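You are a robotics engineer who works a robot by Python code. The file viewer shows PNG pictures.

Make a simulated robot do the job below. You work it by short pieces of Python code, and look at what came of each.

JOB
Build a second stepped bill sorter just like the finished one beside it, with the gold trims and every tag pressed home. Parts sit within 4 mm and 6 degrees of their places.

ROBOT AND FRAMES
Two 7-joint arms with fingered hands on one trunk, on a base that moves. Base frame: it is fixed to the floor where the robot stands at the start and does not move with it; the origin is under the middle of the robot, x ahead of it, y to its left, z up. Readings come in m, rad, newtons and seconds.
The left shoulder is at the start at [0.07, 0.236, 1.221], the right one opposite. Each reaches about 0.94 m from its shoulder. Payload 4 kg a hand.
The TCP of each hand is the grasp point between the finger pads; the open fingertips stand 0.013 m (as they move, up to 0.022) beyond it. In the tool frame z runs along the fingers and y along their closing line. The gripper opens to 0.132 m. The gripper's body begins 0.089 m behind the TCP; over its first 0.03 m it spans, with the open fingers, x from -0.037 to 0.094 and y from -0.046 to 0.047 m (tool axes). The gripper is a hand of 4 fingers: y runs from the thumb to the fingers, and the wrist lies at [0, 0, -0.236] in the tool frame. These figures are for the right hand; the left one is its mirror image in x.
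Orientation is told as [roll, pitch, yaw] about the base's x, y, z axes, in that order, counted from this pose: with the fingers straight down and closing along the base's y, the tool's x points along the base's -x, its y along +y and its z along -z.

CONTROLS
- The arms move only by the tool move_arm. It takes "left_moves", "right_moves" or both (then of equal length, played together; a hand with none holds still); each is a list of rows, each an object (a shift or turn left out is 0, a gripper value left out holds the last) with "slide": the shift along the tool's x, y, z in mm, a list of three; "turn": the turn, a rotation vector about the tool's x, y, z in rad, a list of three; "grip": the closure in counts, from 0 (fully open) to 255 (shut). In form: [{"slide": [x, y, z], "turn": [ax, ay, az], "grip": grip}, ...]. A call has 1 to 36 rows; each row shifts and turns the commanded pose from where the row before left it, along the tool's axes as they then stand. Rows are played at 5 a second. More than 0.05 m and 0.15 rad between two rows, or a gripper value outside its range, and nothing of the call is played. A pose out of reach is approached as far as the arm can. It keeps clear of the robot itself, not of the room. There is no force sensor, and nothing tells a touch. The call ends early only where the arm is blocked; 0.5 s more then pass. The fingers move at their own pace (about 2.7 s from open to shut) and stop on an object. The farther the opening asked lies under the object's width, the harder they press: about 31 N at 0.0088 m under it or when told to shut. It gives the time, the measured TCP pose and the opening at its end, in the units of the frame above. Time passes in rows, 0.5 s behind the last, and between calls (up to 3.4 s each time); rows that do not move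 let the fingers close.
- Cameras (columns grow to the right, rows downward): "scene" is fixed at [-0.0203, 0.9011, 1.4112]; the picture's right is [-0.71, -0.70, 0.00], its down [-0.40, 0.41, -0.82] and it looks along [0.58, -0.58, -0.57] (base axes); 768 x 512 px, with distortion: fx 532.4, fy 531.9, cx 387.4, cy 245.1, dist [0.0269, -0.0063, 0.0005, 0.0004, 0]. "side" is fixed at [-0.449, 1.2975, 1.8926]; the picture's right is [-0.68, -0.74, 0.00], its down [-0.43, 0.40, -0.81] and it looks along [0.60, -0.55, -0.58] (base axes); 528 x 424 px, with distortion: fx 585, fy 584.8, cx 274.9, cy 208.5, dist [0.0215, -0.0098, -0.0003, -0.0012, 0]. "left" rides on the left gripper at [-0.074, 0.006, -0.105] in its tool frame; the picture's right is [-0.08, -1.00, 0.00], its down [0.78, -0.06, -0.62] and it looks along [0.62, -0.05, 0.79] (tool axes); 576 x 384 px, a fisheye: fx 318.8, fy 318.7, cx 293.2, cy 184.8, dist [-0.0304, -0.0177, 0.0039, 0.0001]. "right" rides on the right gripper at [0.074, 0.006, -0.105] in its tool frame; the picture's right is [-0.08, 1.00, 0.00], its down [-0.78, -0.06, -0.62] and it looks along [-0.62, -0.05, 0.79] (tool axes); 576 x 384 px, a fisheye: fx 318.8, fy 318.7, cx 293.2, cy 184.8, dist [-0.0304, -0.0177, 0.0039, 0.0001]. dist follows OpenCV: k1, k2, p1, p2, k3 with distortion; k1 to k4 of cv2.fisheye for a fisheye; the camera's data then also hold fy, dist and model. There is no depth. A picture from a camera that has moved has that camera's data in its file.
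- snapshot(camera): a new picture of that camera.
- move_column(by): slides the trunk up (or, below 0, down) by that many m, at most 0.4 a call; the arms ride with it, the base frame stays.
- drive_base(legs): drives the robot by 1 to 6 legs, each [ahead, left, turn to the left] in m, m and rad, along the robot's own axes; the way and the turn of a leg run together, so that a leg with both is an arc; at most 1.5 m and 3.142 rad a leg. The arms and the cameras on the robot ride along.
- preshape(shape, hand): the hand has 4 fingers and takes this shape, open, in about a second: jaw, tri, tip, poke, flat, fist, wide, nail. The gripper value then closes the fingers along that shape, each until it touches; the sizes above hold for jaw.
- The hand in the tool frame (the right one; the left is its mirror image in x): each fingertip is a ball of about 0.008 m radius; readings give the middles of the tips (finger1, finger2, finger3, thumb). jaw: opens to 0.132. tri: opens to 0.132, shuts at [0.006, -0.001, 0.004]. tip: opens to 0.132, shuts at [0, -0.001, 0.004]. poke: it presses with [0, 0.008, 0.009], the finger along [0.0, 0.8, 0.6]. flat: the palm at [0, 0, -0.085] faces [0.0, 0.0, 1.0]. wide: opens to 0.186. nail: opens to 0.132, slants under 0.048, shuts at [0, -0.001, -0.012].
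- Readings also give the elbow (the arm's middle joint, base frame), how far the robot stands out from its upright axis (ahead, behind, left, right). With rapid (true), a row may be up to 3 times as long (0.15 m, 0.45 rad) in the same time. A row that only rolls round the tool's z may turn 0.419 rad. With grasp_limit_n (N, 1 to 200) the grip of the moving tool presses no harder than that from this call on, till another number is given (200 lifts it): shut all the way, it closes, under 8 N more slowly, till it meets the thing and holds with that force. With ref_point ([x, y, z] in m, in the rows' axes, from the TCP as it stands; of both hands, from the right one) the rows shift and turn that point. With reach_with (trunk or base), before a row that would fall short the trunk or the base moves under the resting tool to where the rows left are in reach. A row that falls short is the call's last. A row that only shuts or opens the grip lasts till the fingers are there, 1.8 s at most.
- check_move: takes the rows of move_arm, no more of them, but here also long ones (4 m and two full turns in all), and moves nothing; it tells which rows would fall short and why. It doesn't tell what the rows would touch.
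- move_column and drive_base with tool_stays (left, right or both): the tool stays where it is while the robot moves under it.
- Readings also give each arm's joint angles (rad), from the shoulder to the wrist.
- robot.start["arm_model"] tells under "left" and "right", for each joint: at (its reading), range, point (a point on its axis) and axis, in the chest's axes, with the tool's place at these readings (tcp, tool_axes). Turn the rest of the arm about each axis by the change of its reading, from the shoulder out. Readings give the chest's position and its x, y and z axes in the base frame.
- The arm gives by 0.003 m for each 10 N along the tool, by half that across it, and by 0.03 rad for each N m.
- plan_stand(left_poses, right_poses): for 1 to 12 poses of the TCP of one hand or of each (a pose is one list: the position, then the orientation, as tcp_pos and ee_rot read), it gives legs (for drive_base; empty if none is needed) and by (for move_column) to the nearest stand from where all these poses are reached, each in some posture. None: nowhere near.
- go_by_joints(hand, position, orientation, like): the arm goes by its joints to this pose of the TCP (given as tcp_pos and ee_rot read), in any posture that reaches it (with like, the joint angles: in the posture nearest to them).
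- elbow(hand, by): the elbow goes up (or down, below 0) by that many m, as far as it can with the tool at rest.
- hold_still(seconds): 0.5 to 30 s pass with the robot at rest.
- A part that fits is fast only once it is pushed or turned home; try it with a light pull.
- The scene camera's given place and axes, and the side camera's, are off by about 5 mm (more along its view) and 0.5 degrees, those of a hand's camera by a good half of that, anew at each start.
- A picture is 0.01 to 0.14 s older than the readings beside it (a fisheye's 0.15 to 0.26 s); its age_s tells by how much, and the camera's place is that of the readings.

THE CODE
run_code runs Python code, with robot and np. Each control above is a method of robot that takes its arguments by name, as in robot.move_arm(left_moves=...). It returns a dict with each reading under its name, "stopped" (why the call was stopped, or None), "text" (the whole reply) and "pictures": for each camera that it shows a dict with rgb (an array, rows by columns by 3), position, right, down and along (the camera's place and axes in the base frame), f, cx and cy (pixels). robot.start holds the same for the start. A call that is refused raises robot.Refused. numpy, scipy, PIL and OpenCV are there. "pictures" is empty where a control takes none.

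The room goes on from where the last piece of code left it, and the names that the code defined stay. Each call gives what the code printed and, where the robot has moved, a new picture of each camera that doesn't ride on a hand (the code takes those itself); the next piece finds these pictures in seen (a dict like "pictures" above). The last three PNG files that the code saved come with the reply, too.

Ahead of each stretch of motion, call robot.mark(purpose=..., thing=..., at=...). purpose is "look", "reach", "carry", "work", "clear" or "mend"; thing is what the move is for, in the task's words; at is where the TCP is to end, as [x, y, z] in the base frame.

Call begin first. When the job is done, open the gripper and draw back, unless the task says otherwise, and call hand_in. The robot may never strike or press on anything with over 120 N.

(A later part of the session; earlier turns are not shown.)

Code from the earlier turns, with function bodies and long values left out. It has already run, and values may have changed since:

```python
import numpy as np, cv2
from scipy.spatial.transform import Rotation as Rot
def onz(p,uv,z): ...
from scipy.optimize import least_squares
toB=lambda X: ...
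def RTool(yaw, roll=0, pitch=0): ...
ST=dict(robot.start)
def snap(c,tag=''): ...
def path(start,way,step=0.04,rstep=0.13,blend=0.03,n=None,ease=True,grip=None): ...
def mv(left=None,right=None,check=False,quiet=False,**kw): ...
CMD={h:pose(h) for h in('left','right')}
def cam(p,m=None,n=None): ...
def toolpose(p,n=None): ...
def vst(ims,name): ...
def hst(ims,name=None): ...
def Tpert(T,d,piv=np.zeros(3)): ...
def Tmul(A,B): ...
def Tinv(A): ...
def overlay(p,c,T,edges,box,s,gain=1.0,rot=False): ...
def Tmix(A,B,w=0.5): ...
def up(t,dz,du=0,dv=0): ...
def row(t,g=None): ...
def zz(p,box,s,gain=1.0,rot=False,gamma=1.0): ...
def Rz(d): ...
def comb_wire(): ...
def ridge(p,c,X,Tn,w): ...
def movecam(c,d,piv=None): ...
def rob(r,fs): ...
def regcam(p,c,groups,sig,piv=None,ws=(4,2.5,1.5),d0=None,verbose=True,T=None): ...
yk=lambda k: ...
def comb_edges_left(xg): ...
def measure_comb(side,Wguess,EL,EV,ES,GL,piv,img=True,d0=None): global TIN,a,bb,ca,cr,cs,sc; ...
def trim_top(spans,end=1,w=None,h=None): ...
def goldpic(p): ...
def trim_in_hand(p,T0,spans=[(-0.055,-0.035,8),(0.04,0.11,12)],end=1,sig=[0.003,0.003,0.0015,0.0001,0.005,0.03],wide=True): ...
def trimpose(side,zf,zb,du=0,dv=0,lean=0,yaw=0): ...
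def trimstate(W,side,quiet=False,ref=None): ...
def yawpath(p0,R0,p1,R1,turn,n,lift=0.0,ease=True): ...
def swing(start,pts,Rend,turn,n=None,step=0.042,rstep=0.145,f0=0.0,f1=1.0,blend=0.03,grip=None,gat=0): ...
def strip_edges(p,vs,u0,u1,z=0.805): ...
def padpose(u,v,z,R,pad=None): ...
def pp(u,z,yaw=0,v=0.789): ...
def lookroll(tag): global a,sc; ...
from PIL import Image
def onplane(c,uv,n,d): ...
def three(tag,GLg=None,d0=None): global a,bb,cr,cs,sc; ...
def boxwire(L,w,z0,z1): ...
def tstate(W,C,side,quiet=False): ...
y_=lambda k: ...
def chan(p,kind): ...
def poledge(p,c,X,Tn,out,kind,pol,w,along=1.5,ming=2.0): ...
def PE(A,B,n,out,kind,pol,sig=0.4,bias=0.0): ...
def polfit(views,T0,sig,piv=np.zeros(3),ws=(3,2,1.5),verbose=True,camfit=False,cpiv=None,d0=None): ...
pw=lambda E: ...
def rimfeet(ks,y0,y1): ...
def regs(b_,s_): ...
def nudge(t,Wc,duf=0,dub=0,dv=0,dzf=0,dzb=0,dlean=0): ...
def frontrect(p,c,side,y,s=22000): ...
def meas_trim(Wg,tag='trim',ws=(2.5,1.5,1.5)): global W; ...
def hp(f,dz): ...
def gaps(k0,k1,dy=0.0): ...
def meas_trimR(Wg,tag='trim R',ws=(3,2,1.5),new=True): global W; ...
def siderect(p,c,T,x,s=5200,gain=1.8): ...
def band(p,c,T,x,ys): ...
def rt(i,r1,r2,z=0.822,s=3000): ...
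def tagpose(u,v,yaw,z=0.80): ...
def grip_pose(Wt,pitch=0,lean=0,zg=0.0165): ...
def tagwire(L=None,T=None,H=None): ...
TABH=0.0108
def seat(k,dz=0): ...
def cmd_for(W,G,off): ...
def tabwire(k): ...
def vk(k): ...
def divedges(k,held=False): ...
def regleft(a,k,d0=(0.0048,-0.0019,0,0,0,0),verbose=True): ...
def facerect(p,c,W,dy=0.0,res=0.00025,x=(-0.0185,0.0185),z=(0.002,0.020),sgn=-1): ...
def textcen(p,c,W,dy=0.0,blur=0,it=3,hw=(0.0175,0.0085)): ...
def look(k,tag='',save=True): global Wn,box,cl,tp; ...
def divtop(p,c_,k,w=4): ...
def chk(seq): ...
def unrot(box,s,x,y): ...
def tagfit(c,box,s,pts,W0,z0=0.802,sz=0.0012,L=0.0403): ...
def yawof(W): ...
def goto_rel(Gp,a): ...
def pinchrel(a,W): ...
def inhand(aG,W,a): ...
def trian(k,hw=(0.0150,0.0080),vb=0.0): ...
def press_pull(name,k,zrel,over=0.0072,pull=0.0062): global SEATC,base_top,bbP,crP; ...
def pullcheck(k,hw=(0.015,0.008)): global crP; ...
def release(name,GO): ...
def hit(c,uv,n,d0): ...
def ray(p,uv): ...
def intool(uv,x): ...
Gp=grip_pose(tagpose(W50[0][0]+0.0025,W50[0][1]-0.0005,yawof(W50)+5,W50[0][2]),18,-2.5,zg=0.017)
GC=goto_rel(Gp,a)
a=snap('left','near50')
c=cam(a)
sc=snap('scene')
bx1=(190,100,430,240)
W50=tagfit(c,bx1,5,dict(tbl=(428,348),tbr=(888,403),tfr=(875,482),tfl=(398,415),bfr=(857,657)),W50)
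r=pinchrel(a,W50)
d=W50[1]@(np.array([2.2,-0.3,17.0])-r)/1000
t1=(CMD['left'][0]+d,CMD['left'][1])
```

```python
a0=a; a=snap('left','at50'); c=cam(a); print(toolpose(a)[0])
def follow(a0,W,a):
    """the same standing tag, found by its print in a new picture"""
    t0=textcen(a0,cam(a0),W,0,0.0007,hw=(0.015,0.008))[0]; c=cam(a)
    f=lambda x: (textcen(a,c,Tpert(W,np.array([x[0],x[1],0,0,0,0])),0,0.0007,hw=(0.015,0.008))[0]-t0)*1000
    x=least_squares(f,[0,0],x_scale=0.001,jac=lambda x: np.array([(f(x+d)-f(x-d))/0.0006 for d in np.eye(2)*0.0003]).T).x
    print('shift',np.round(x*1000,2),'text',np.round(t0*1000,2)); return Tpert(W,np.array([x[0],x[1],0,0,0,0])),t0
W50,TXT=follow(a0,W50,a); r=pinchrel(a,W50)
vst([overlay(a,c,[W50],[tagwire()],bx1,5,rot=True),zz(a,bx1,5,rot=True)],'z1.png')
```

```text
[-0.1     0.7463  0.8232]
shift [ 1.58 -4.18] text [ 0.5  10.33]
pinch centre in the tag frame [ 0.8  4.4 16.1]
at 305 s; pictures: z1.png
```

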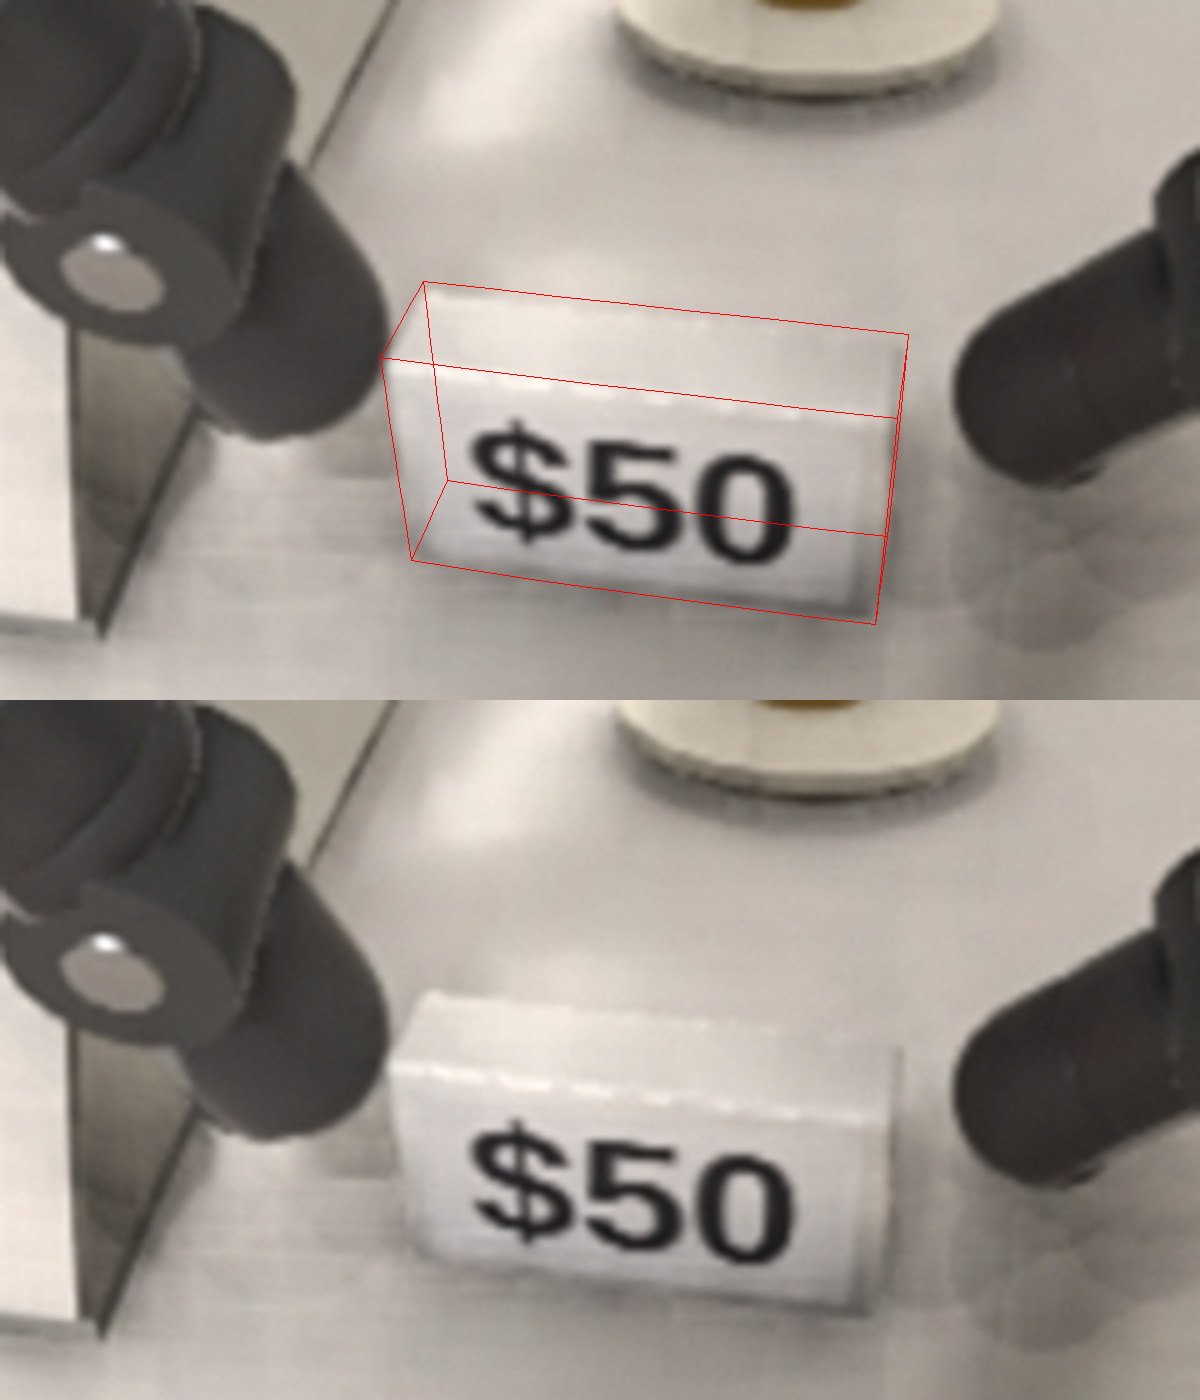

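```python
Wa=tagfit(c,bx1,5,dict(tbl=(432,292),tbr=(903,348),tfr=(888,420),tfl=(390,365),bfr=(868,612)),W50,sz=0.005); r=pinchrel(a,Wa)
Wb=tagfit(cam(a0),bx1,5,dict(tbl=(428,348),tbr=(888,403),tfr=(875,482),tfl=(398,415),bfr=(857,657)),W50,sz=0.005); r=pinchrel(a0,Wb)
print('sheet corner',onz(cam(a0),unrot(bx1,5,133,677),0.8024),onz(c,unrot(bx1,5,103,632),0.8024))
print('disc front',onz(cam(a0),unrot(bx1,5,815,135),0.81),onz(c,unrot(bx1,5,810,92),0.81))
for p in(a0,a): print(Rot.from_matrix(toolpose(p)[1]@RTool(270).T).as_rotvec(degrees=True))
sc2=snap('scene'); hst([zz(sc,(300,400,360,480),10),zz(sc2,(300,400,360,480),10)],'z2.png')
```

```text
[-0.1023  0.7483 -8.1128  0.7982] rms px 0.66
pinch centre in the tag frame [ 1.8 -0.2 20.2]
[-0.103   0.7479 -8.434   0.8025] rms px 0.77
pinch centre in the tag frame [ 2.4 -0.6 26.5]
sheet corner [[-0.1494  0.7335  0.8024]] [[-0.1481  0.7301  0.8024]]
disc front [[-0.086   0.8221  0.81  ]] [[-0.087   0.8145  0.81  ]]
[17.7883  1.7454 -1.8639]
[17.7641  1.6613 -1.9119]
at 305 s; pictures: z2.png
```

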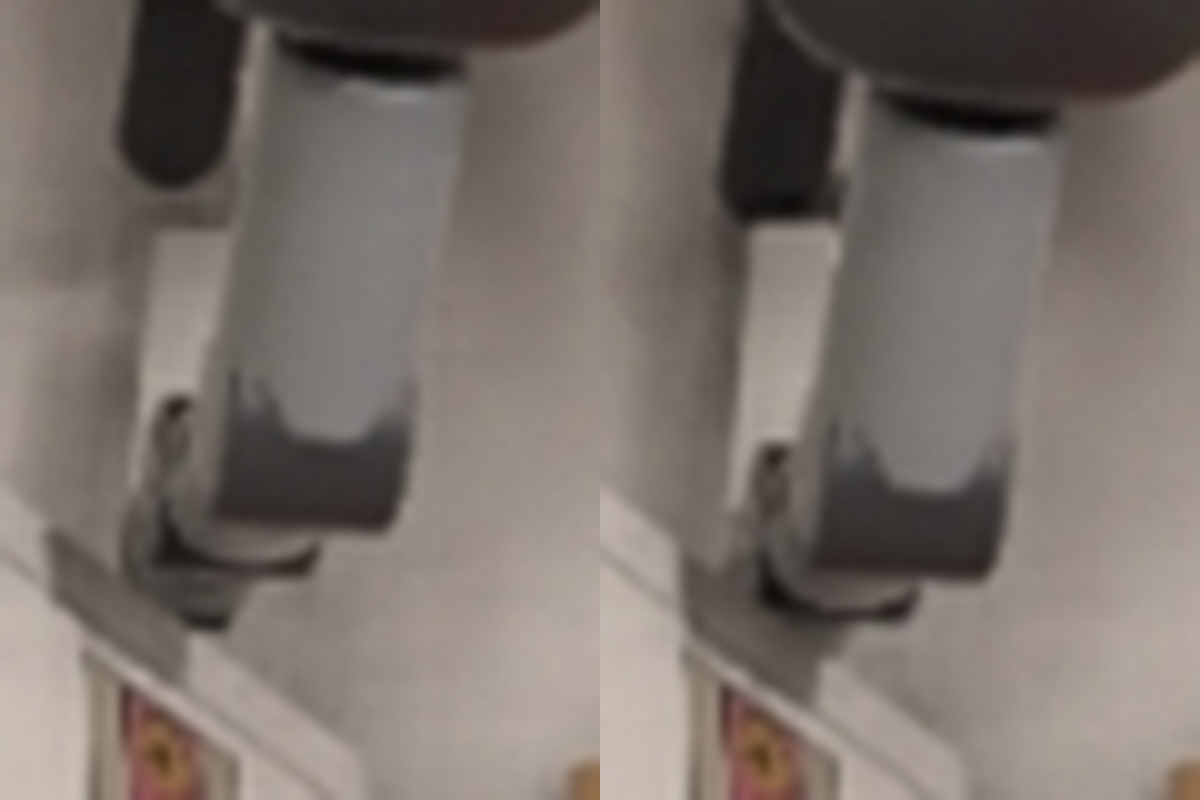

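```python
a1=a; a=snap('left','at50b'); c=cam(a); print(toolpose(a)[0],a.get('age_s'),a1.get('age_s'),a0.get('age_s'),a['st']['time'])
vst([zz(a1,bx1,5,rot=True),zz(a,bx1,5,rot=True)],'z1.png')
W50,TXT=follow(a0,Wb,a); r=pinchrel(a,W50)
```

```text
[-0.1     0.7463  0.8232] 0.238 0.238 0.237 304.9
shift [ 1.58 -4.19] text [ 0.5  10.34]
pinch centre in the tag frame [ 0.8  4.4 16. ]
at 305 s; pictures: z1.png
```

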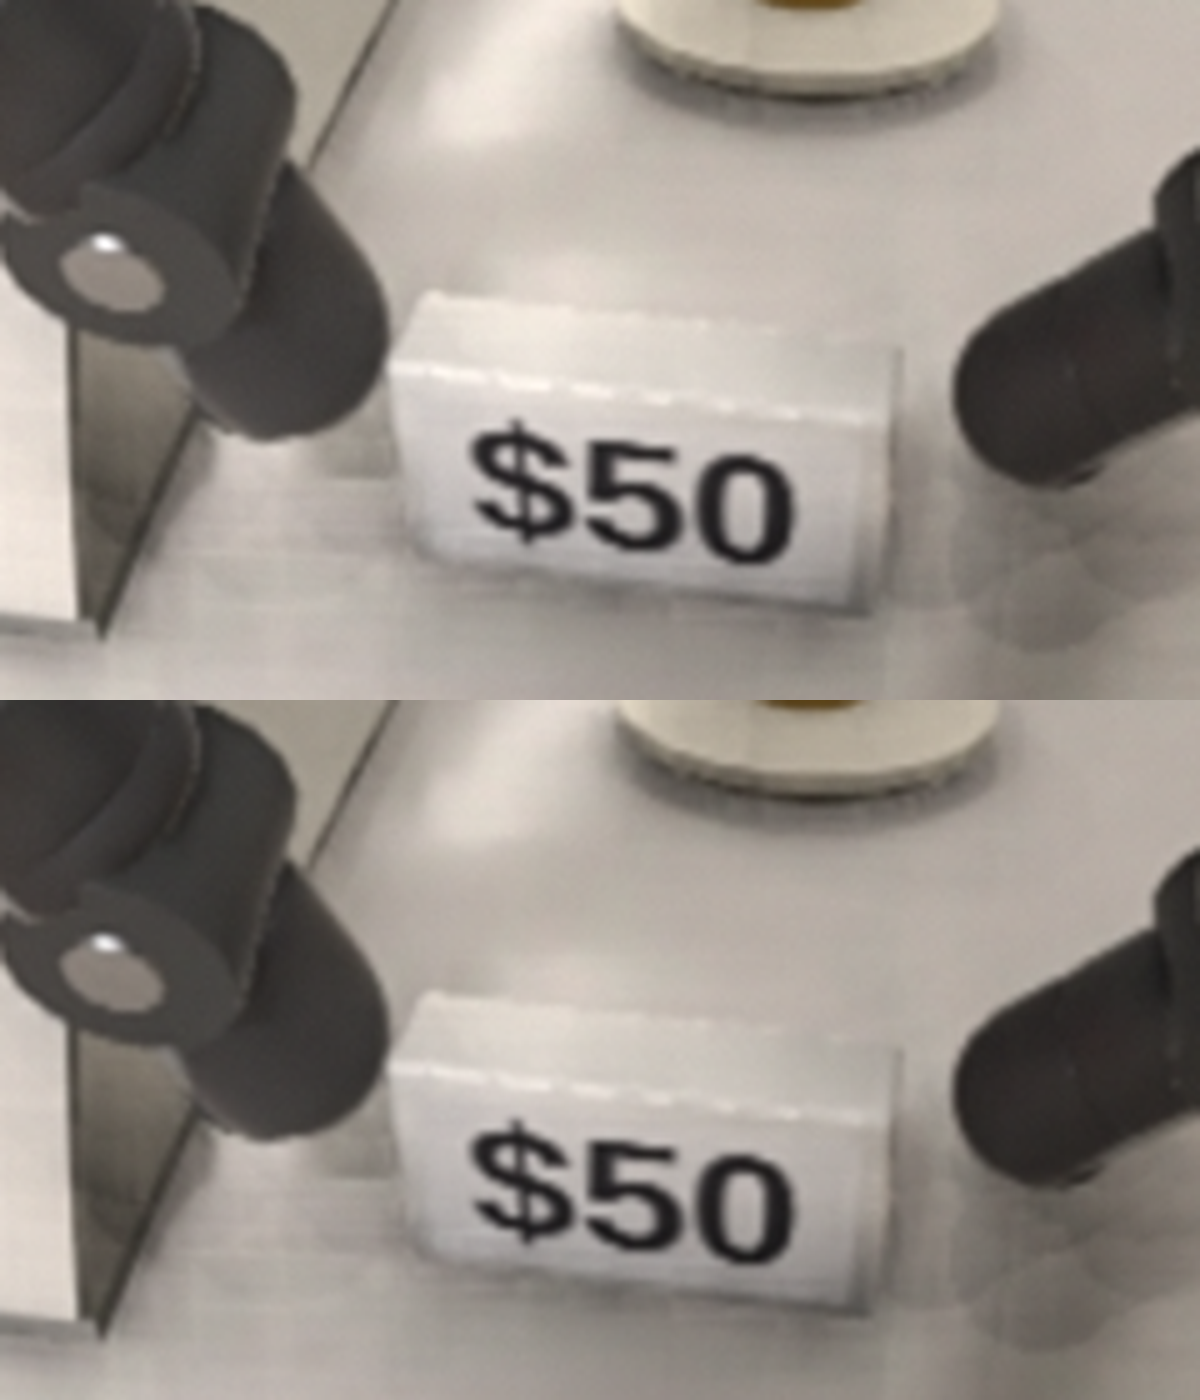

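```python
print(robot.snapshot(camera='left').get('time'))
mv(left=[row(CMD['left'],255)],grasp_limit_n=26); print(ST['left_fingertips'])
```

```text
None
left T [-0.1002  0.7467  0.8241] rpyT [ -2.18  17.82 -92.25] gap 0.0382 q [1.874, 2.066, -2.176, 1.714, -0.939, -0.237, 0.003] elb [-0.12  0.38  1.22]
   err mm [-1.  -3.6 -2.5] deg [-0.19 -0.3   0.19] rows 1 t 306.2
[[-0.0232, 0.0917, -0.0034], [0.0003, 0.0264, 0.0048], [0.0229, 0.0922, -0.0035], [-0.0003, -0.0267, 0.0017]]
at 306 s; pictures: scene, side
```

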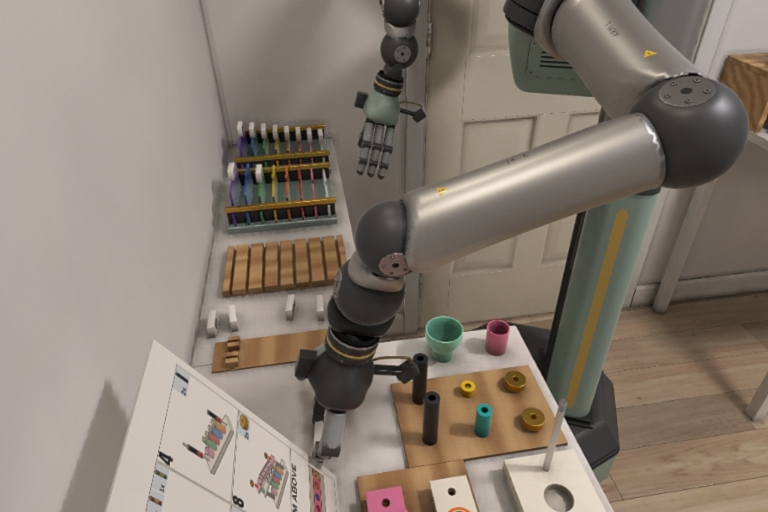

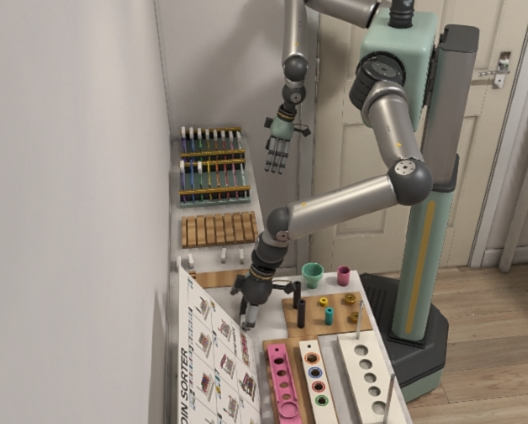

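```python
a=snap('left','grip50'); c=cam(a); print(toolpose(a)[0])
W50,TXT=follow(a0,Wb,a); r=pinchrel(a,W50)
vst([overlay(a,c,[W50],[tagwire()],bx1,5,rot=True),zz(a,bx1,5,rot=True)],'z1.png')
```

```text
[-0.1001  0.7462  0.8234]
shift [ 2.46 -0.44] text [ 0.5  10.34]
pinch centre in the tag frame [-0.1  0.6 16.2]
at 306 s; pictures: z1.png
```

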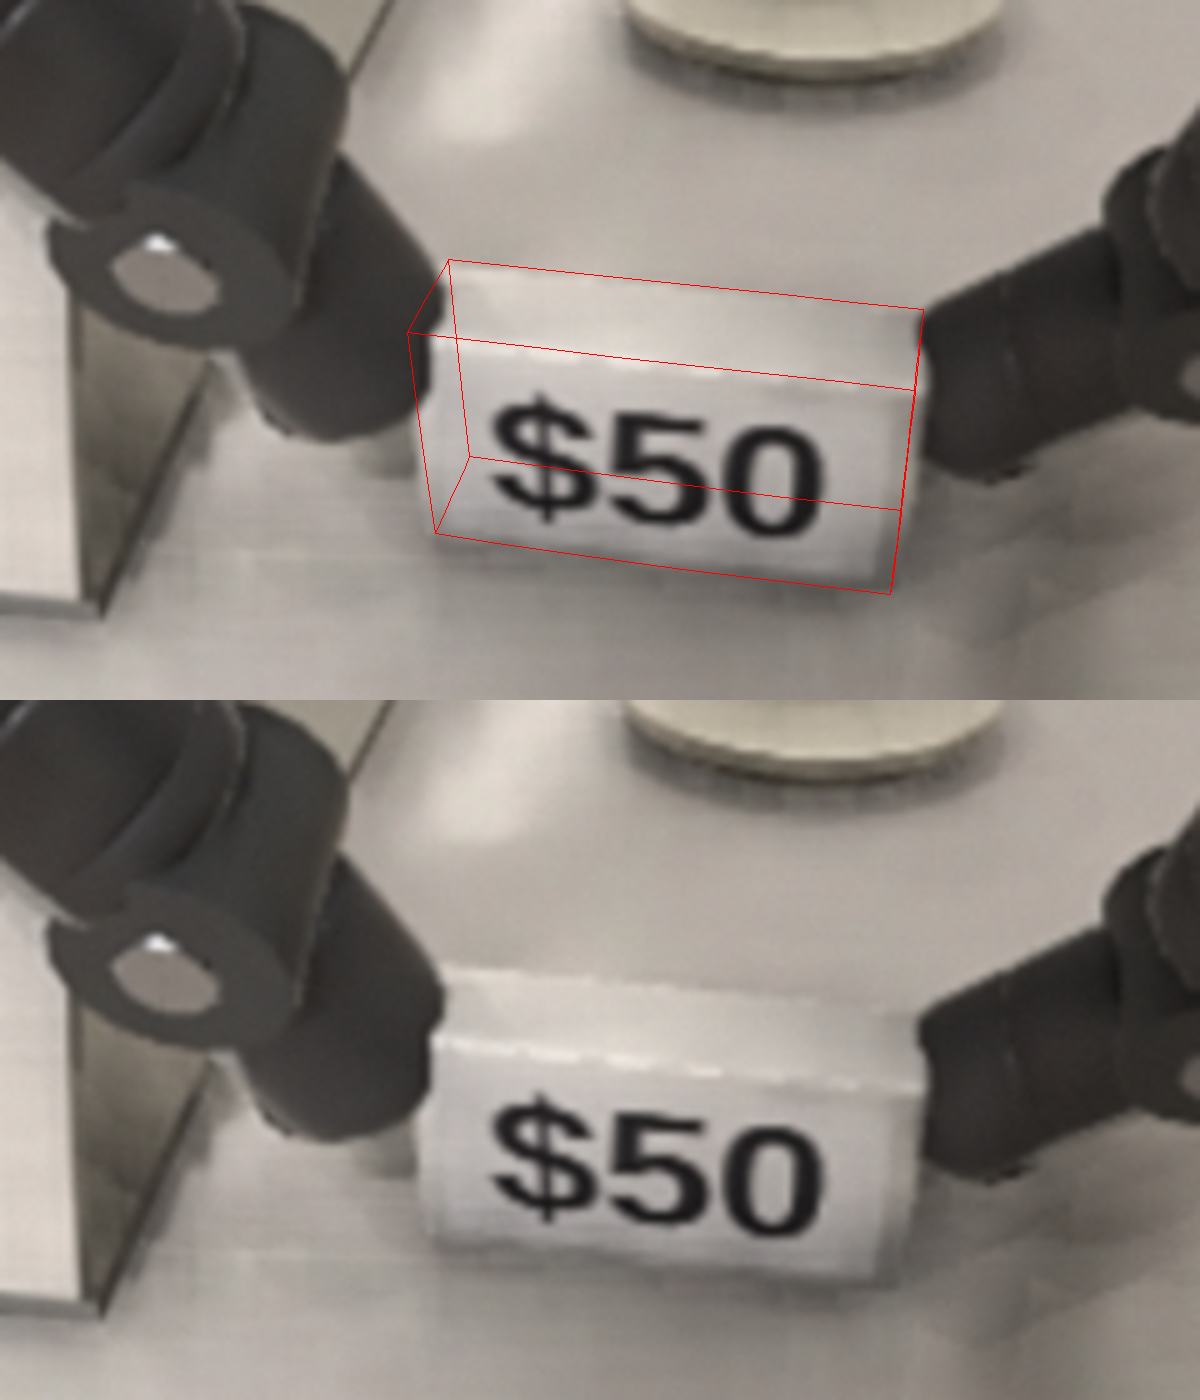

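```python
Gt=Tmul(Tinv(toolpose(a)),W50); aH=a
OFFT=np.array([0.0022,-0.0015,-0.0022])
HT=cmd_for(seat(6,TABH+0.0045),Gt,OFFT); print(HT[0],np.round(Rot.from_matrix(HT[1]@RTool(270).T).as_rotvec(degrees=True),1))
s0=CMD['left']; s1=up(s0,0.012,0.002,-0.001)
seq=[row(s1)]+path(s1,[up(s0,0.045,0.012),(np.array([0.14,0.79,0.90]),Tmix(s0,HT,0.6)[1]),(np.array([0.42,0.845,0.947]),HT[1]),up(HT,0.024,-0.014),up(HT,0.009)],step=0.045,blend=0.035)+[row(up(HT,0.0015)),row(HT)]
t=chk(seq); print(len(seq),t); print(np.round([r[0] for r in seq[-8:]],3))
if t.startswith('every'):
    robot.mark(purpose='carry',thing='$50 tag',at=list(toB(HT[0])))
    mv(left=seq)
```

```text
[0.5328 0.8559 0.9152] [17.7  2.9  5.9]
20 every row is in reach
[[0.352 0.832 0.936]
 [0.393 0.84  0.942]
 [0.434 0.846 0.945]
 [0.476 0.851 0.943]
 [0.517 0.856 0.938]
 [0.533 0.856 0.924]
 [0.533 0.856 0.917]
 [0.533 0.856 0.915]]
left T [0.5322 0.8565 0.914 ] rpyT [ -1.6   17.59 -84.35] gap 0.0379 q [1.747, 0.316, -2.054, 1.421, -1.22, -0.08, 1.653] elb [0.29 0.7  1.32]
   err mm [-0.6  0.5 -1.2] deg [-0.14 -0.41 -0.09] rows 20 t 310.6
at 311 s; pictures: scene, side
```

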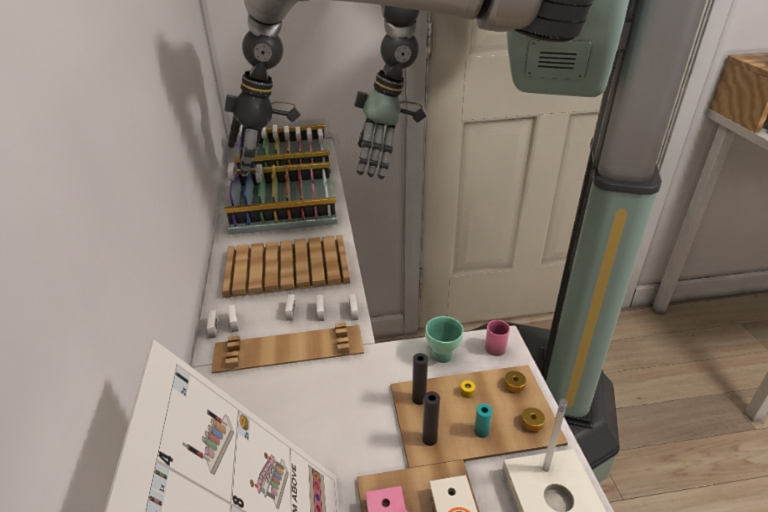

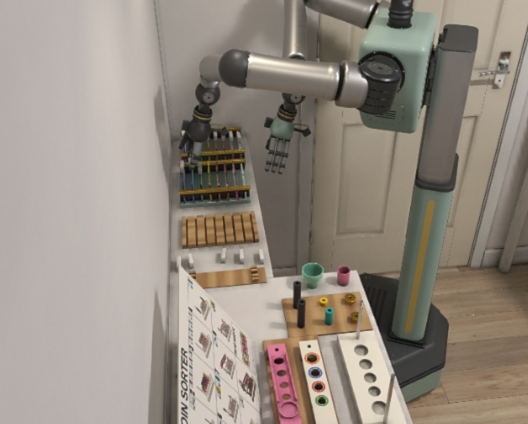

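```python
rel=look(6); W2,rel2=trian(6,vb=0.0003)
Image.fromarray(a['rgb']).rotate(180).resize((1152,768),Image.LANCZOS).save('z2.png')
```

```text
viewer [-0.19 -0.24  0.3   0.05  0.34 -0.06] scene [ 1.3  -0.18  0.65  0.   -0.04 -0.3 ]
left d [ 3.5 -1.3 -0.2  7.4 -0.4 -1.7] rel mm [-0.33 -1.72 16.46] deg [ 0.3  -0.48 -0.15]
text left [-1.18 10.8 ] viewer [-1.81  9.63] seen-cmd [ 1.7 -3.3 -1. ]
triangulated rel [-1.86 -0.58 15.8 ] viewer x - left x -0.85 div top in viewer [0.51 0.5 ] in left [-0.1   0.05]
at 311 s; pictures: z1.png, z2.png
```

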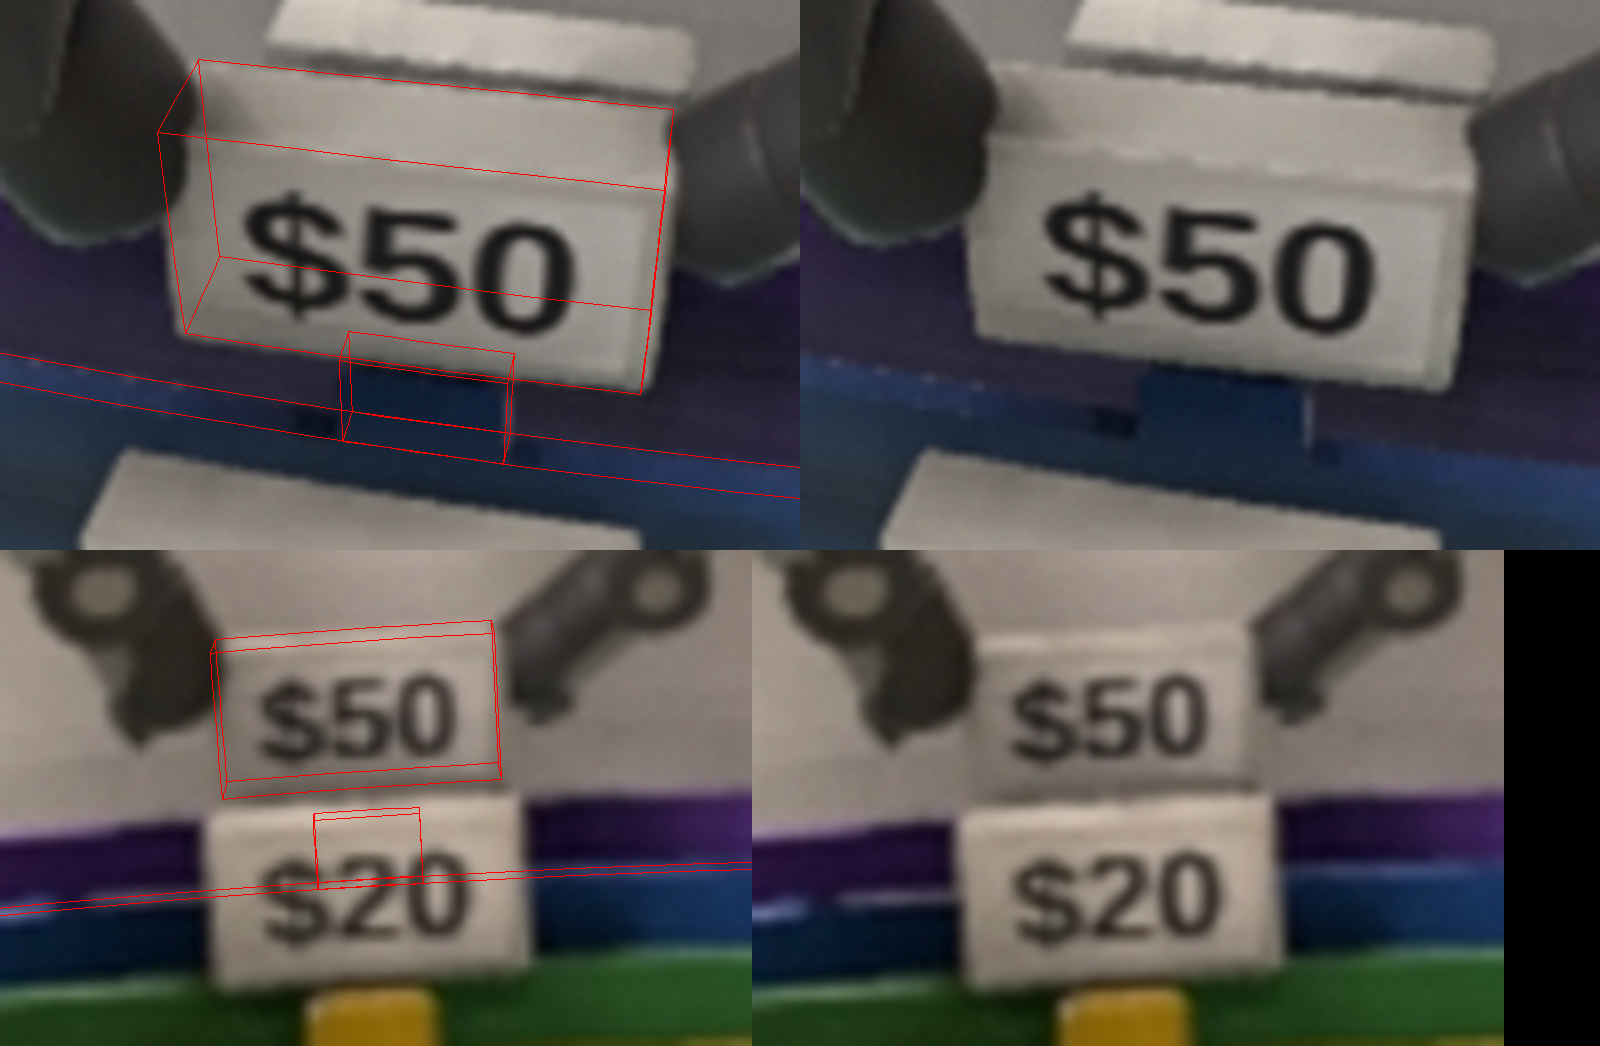

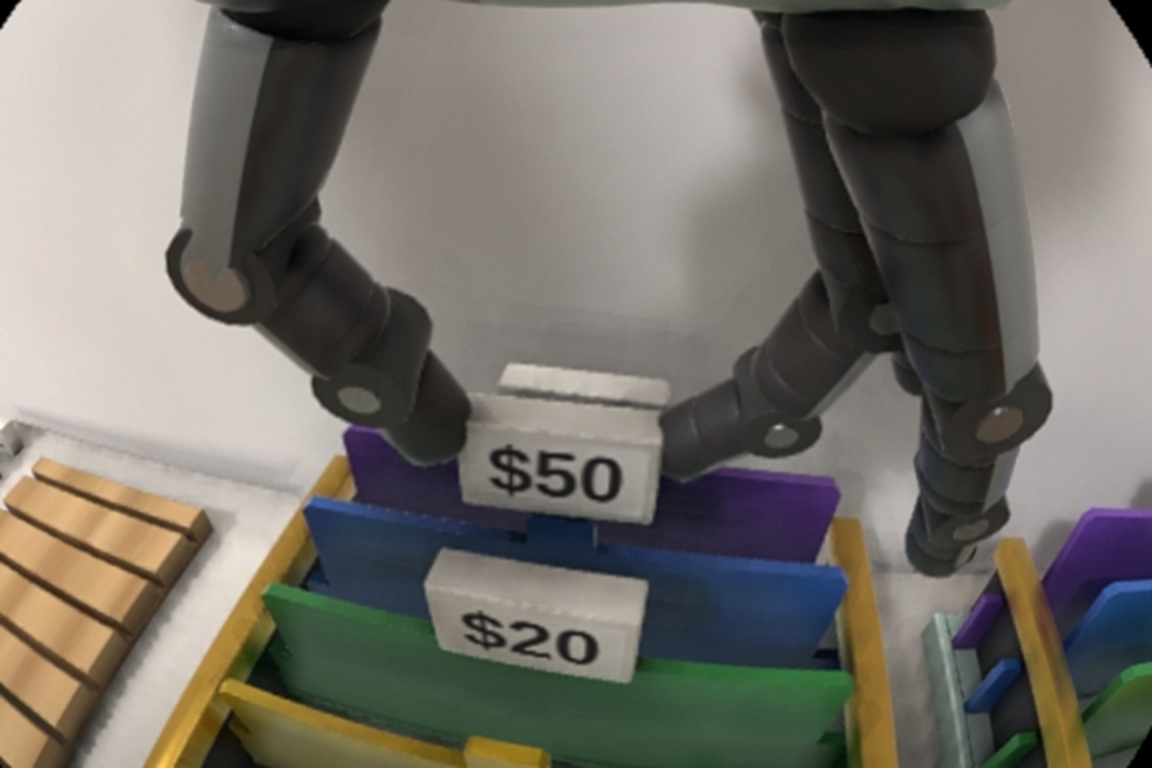

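```python
def turn_about(t,P,Rm): return (P+Rm@(t[0]-P),Rm@t[1])
s0=CMD['left']; s1=turn_about(s0,s0[0]+s0[1]@Gt[0],Rz(-0.9))
zrel=rel2[0][2]-0.0004
t1=up(s1,0.0068-zrel,0.0003,0.0006)
robot.mark(purpose='work',thing='$50 tag',at=list(toB(t1[0])))
mv(left=[row(up(t1,0.0062)),row(up(t1,0.0012)),row(t1)])
```

```text
left T [0.5323 0.856  0.905 ] rpyT [ -1.95  17.7  -85.15] gap 0.0379 q [1.733, 0.304, -2.061, 1.405, -1.213, -0.087, 1.639] elb [0.29 0.7  1.31]
   err mm [-0.8 -0.5 -1.6] deg [-0.06 -0.07  0.12] rows 3 t 311.4
at 311 s; pictures: scene, side
```

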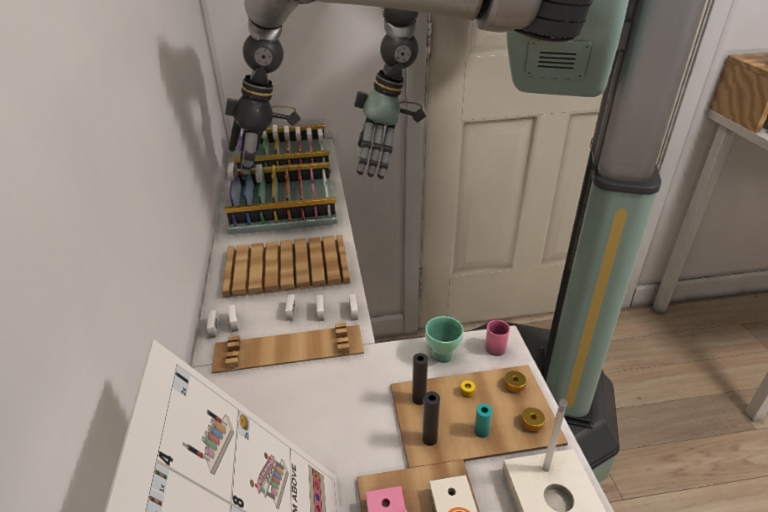

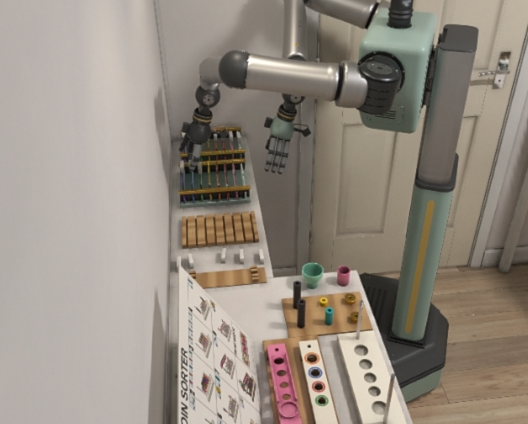

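```python
rel=look(6); W2,rel2=trian(6,vb=0.0003,hw=(0.015,0.007))
```

```text
viewer [ 0.31 -0.33  0.38  0.05  0.04 -0.4 ] scene [ 1.22 -0.22  0.66 -0.01 -0.04 -0.28]
left d [ 3.6 -1.6  0.  -1.3  3.1  1.6] rel mm [ 0.33 -0.86  8.86] deg [-0.1   0.16 -0.61]
text left [-1.81  9.76] viewer [-2.42 11.27] seen-cmd [ 2.3 -2.9 -0. ]
triangulated rel [-0.82 -2.74 10.3 ] viewer x - left x -0.51 div top in viewer [-1.35  1.06] in left [-0.17  0.  ]
at 311 s; pictures: z1.png
```

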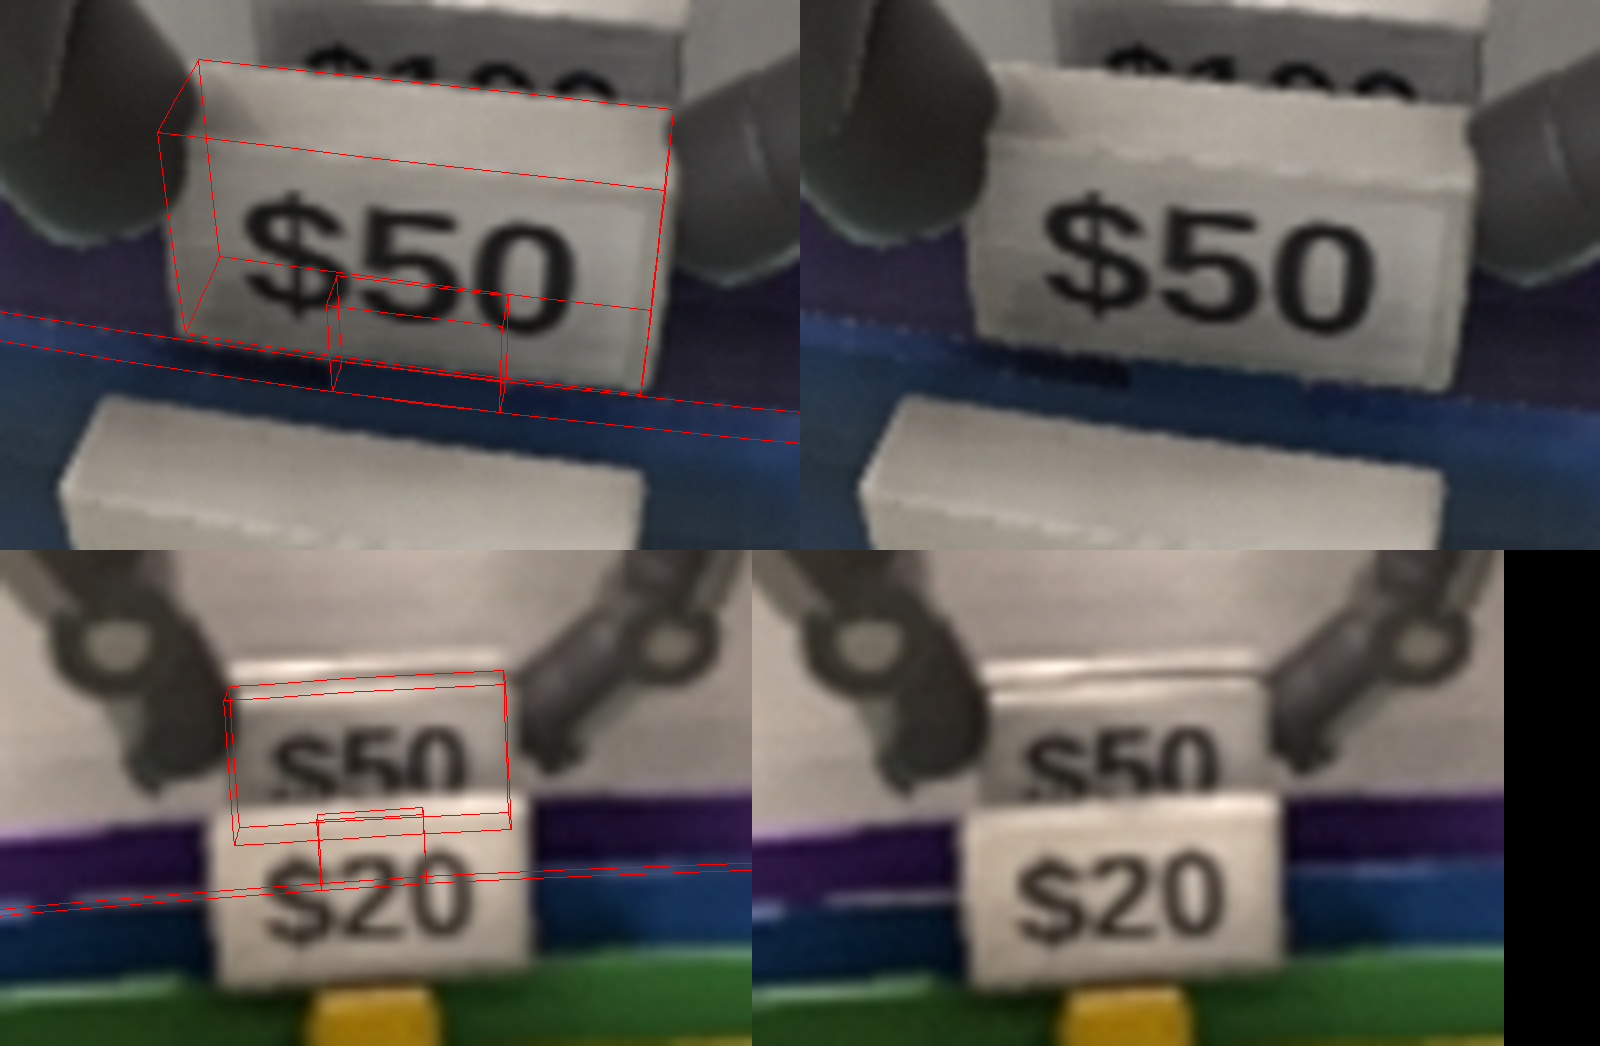

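```python
press_pull('$50',6,0.0075,over=0.0066,pull=0.0058)
```

```text
left T [0.5321 0.857  0.8995] rpyT [ -1.78  18.11 -84.92] gap 0.0379 q [1.714, 0.302, -2.065, 1.386, -1.199, -0.099, 1.63] elb [0.3  0.7  1.31]
   err mm [-1.   0.4  7. ] deg [ 0.36 -0.2   0.29] rows 4 t 312.5
press about 30 N
left T [0.5333 0.8555 0.9034] rpyT [ -1.78  17.65 -85.15] gap 0.0378 q [1.724, 0.307, -2.054, 1.401, -1.213, -0.093, 1.634] elb [0.29 0.7  1.31]
   err mm [ 0.3 -1.  -1.5] deg [-0.1  -0.24  0.06] rows 3 t 313.5
at 313 s; pictures: scene, side
```

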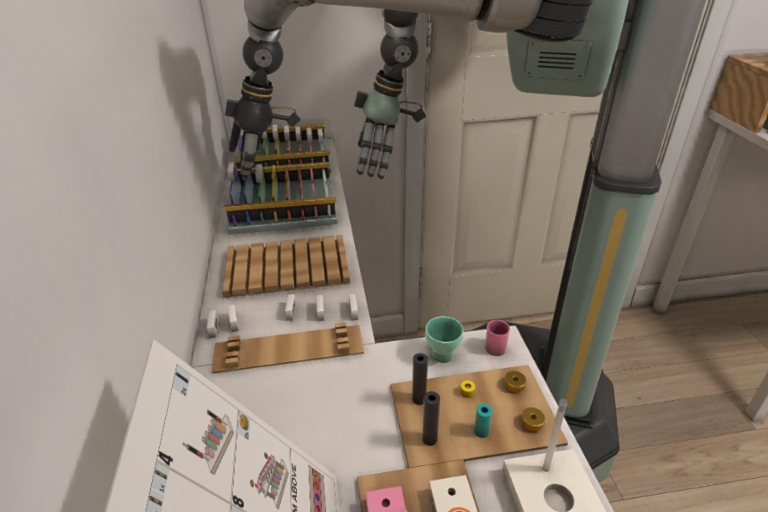

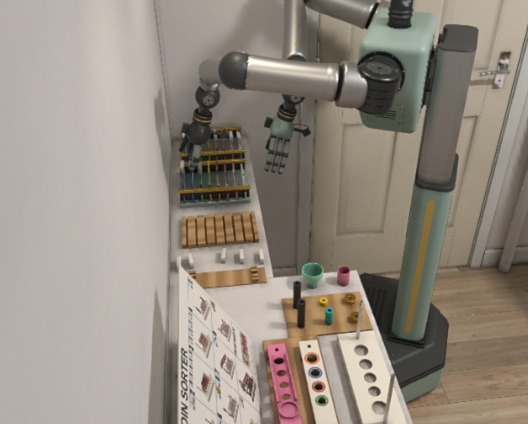

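```python
pullcheck(6); rel=look(6)
```

```text
viewer [ 0.46 -0.28  0.47  0.13  0.02 -0.56] scene [ 1.25 -0.28  0.64 -0.   -0.04 -0.36]
print pressed [-4.53 17.76] pulled [-2.09 19.11] divider before [-1.35  1.06] pressed [0.44 0.39] pulled [2.79 3.19]
 viewer [ 0.47 -0.27  0.46  0.13  0.02 -0.56] scene [ 1.3  -0.31  0.54 -0.   -0.04 -0.35]
left d [ 2.7 -0.9 -2.8 -0.2 -3.2 -1.2] rel mm [ 1.02 -0.14  4.18] deg [-0.1  -0.35 -0.8 ]
text left [-2.26 10.12] viewer [-4.33 15.39] seen-cmd [ 2.8 -2.2 -3. ]
at 313 s; pictures: z2.png, z1.png
```

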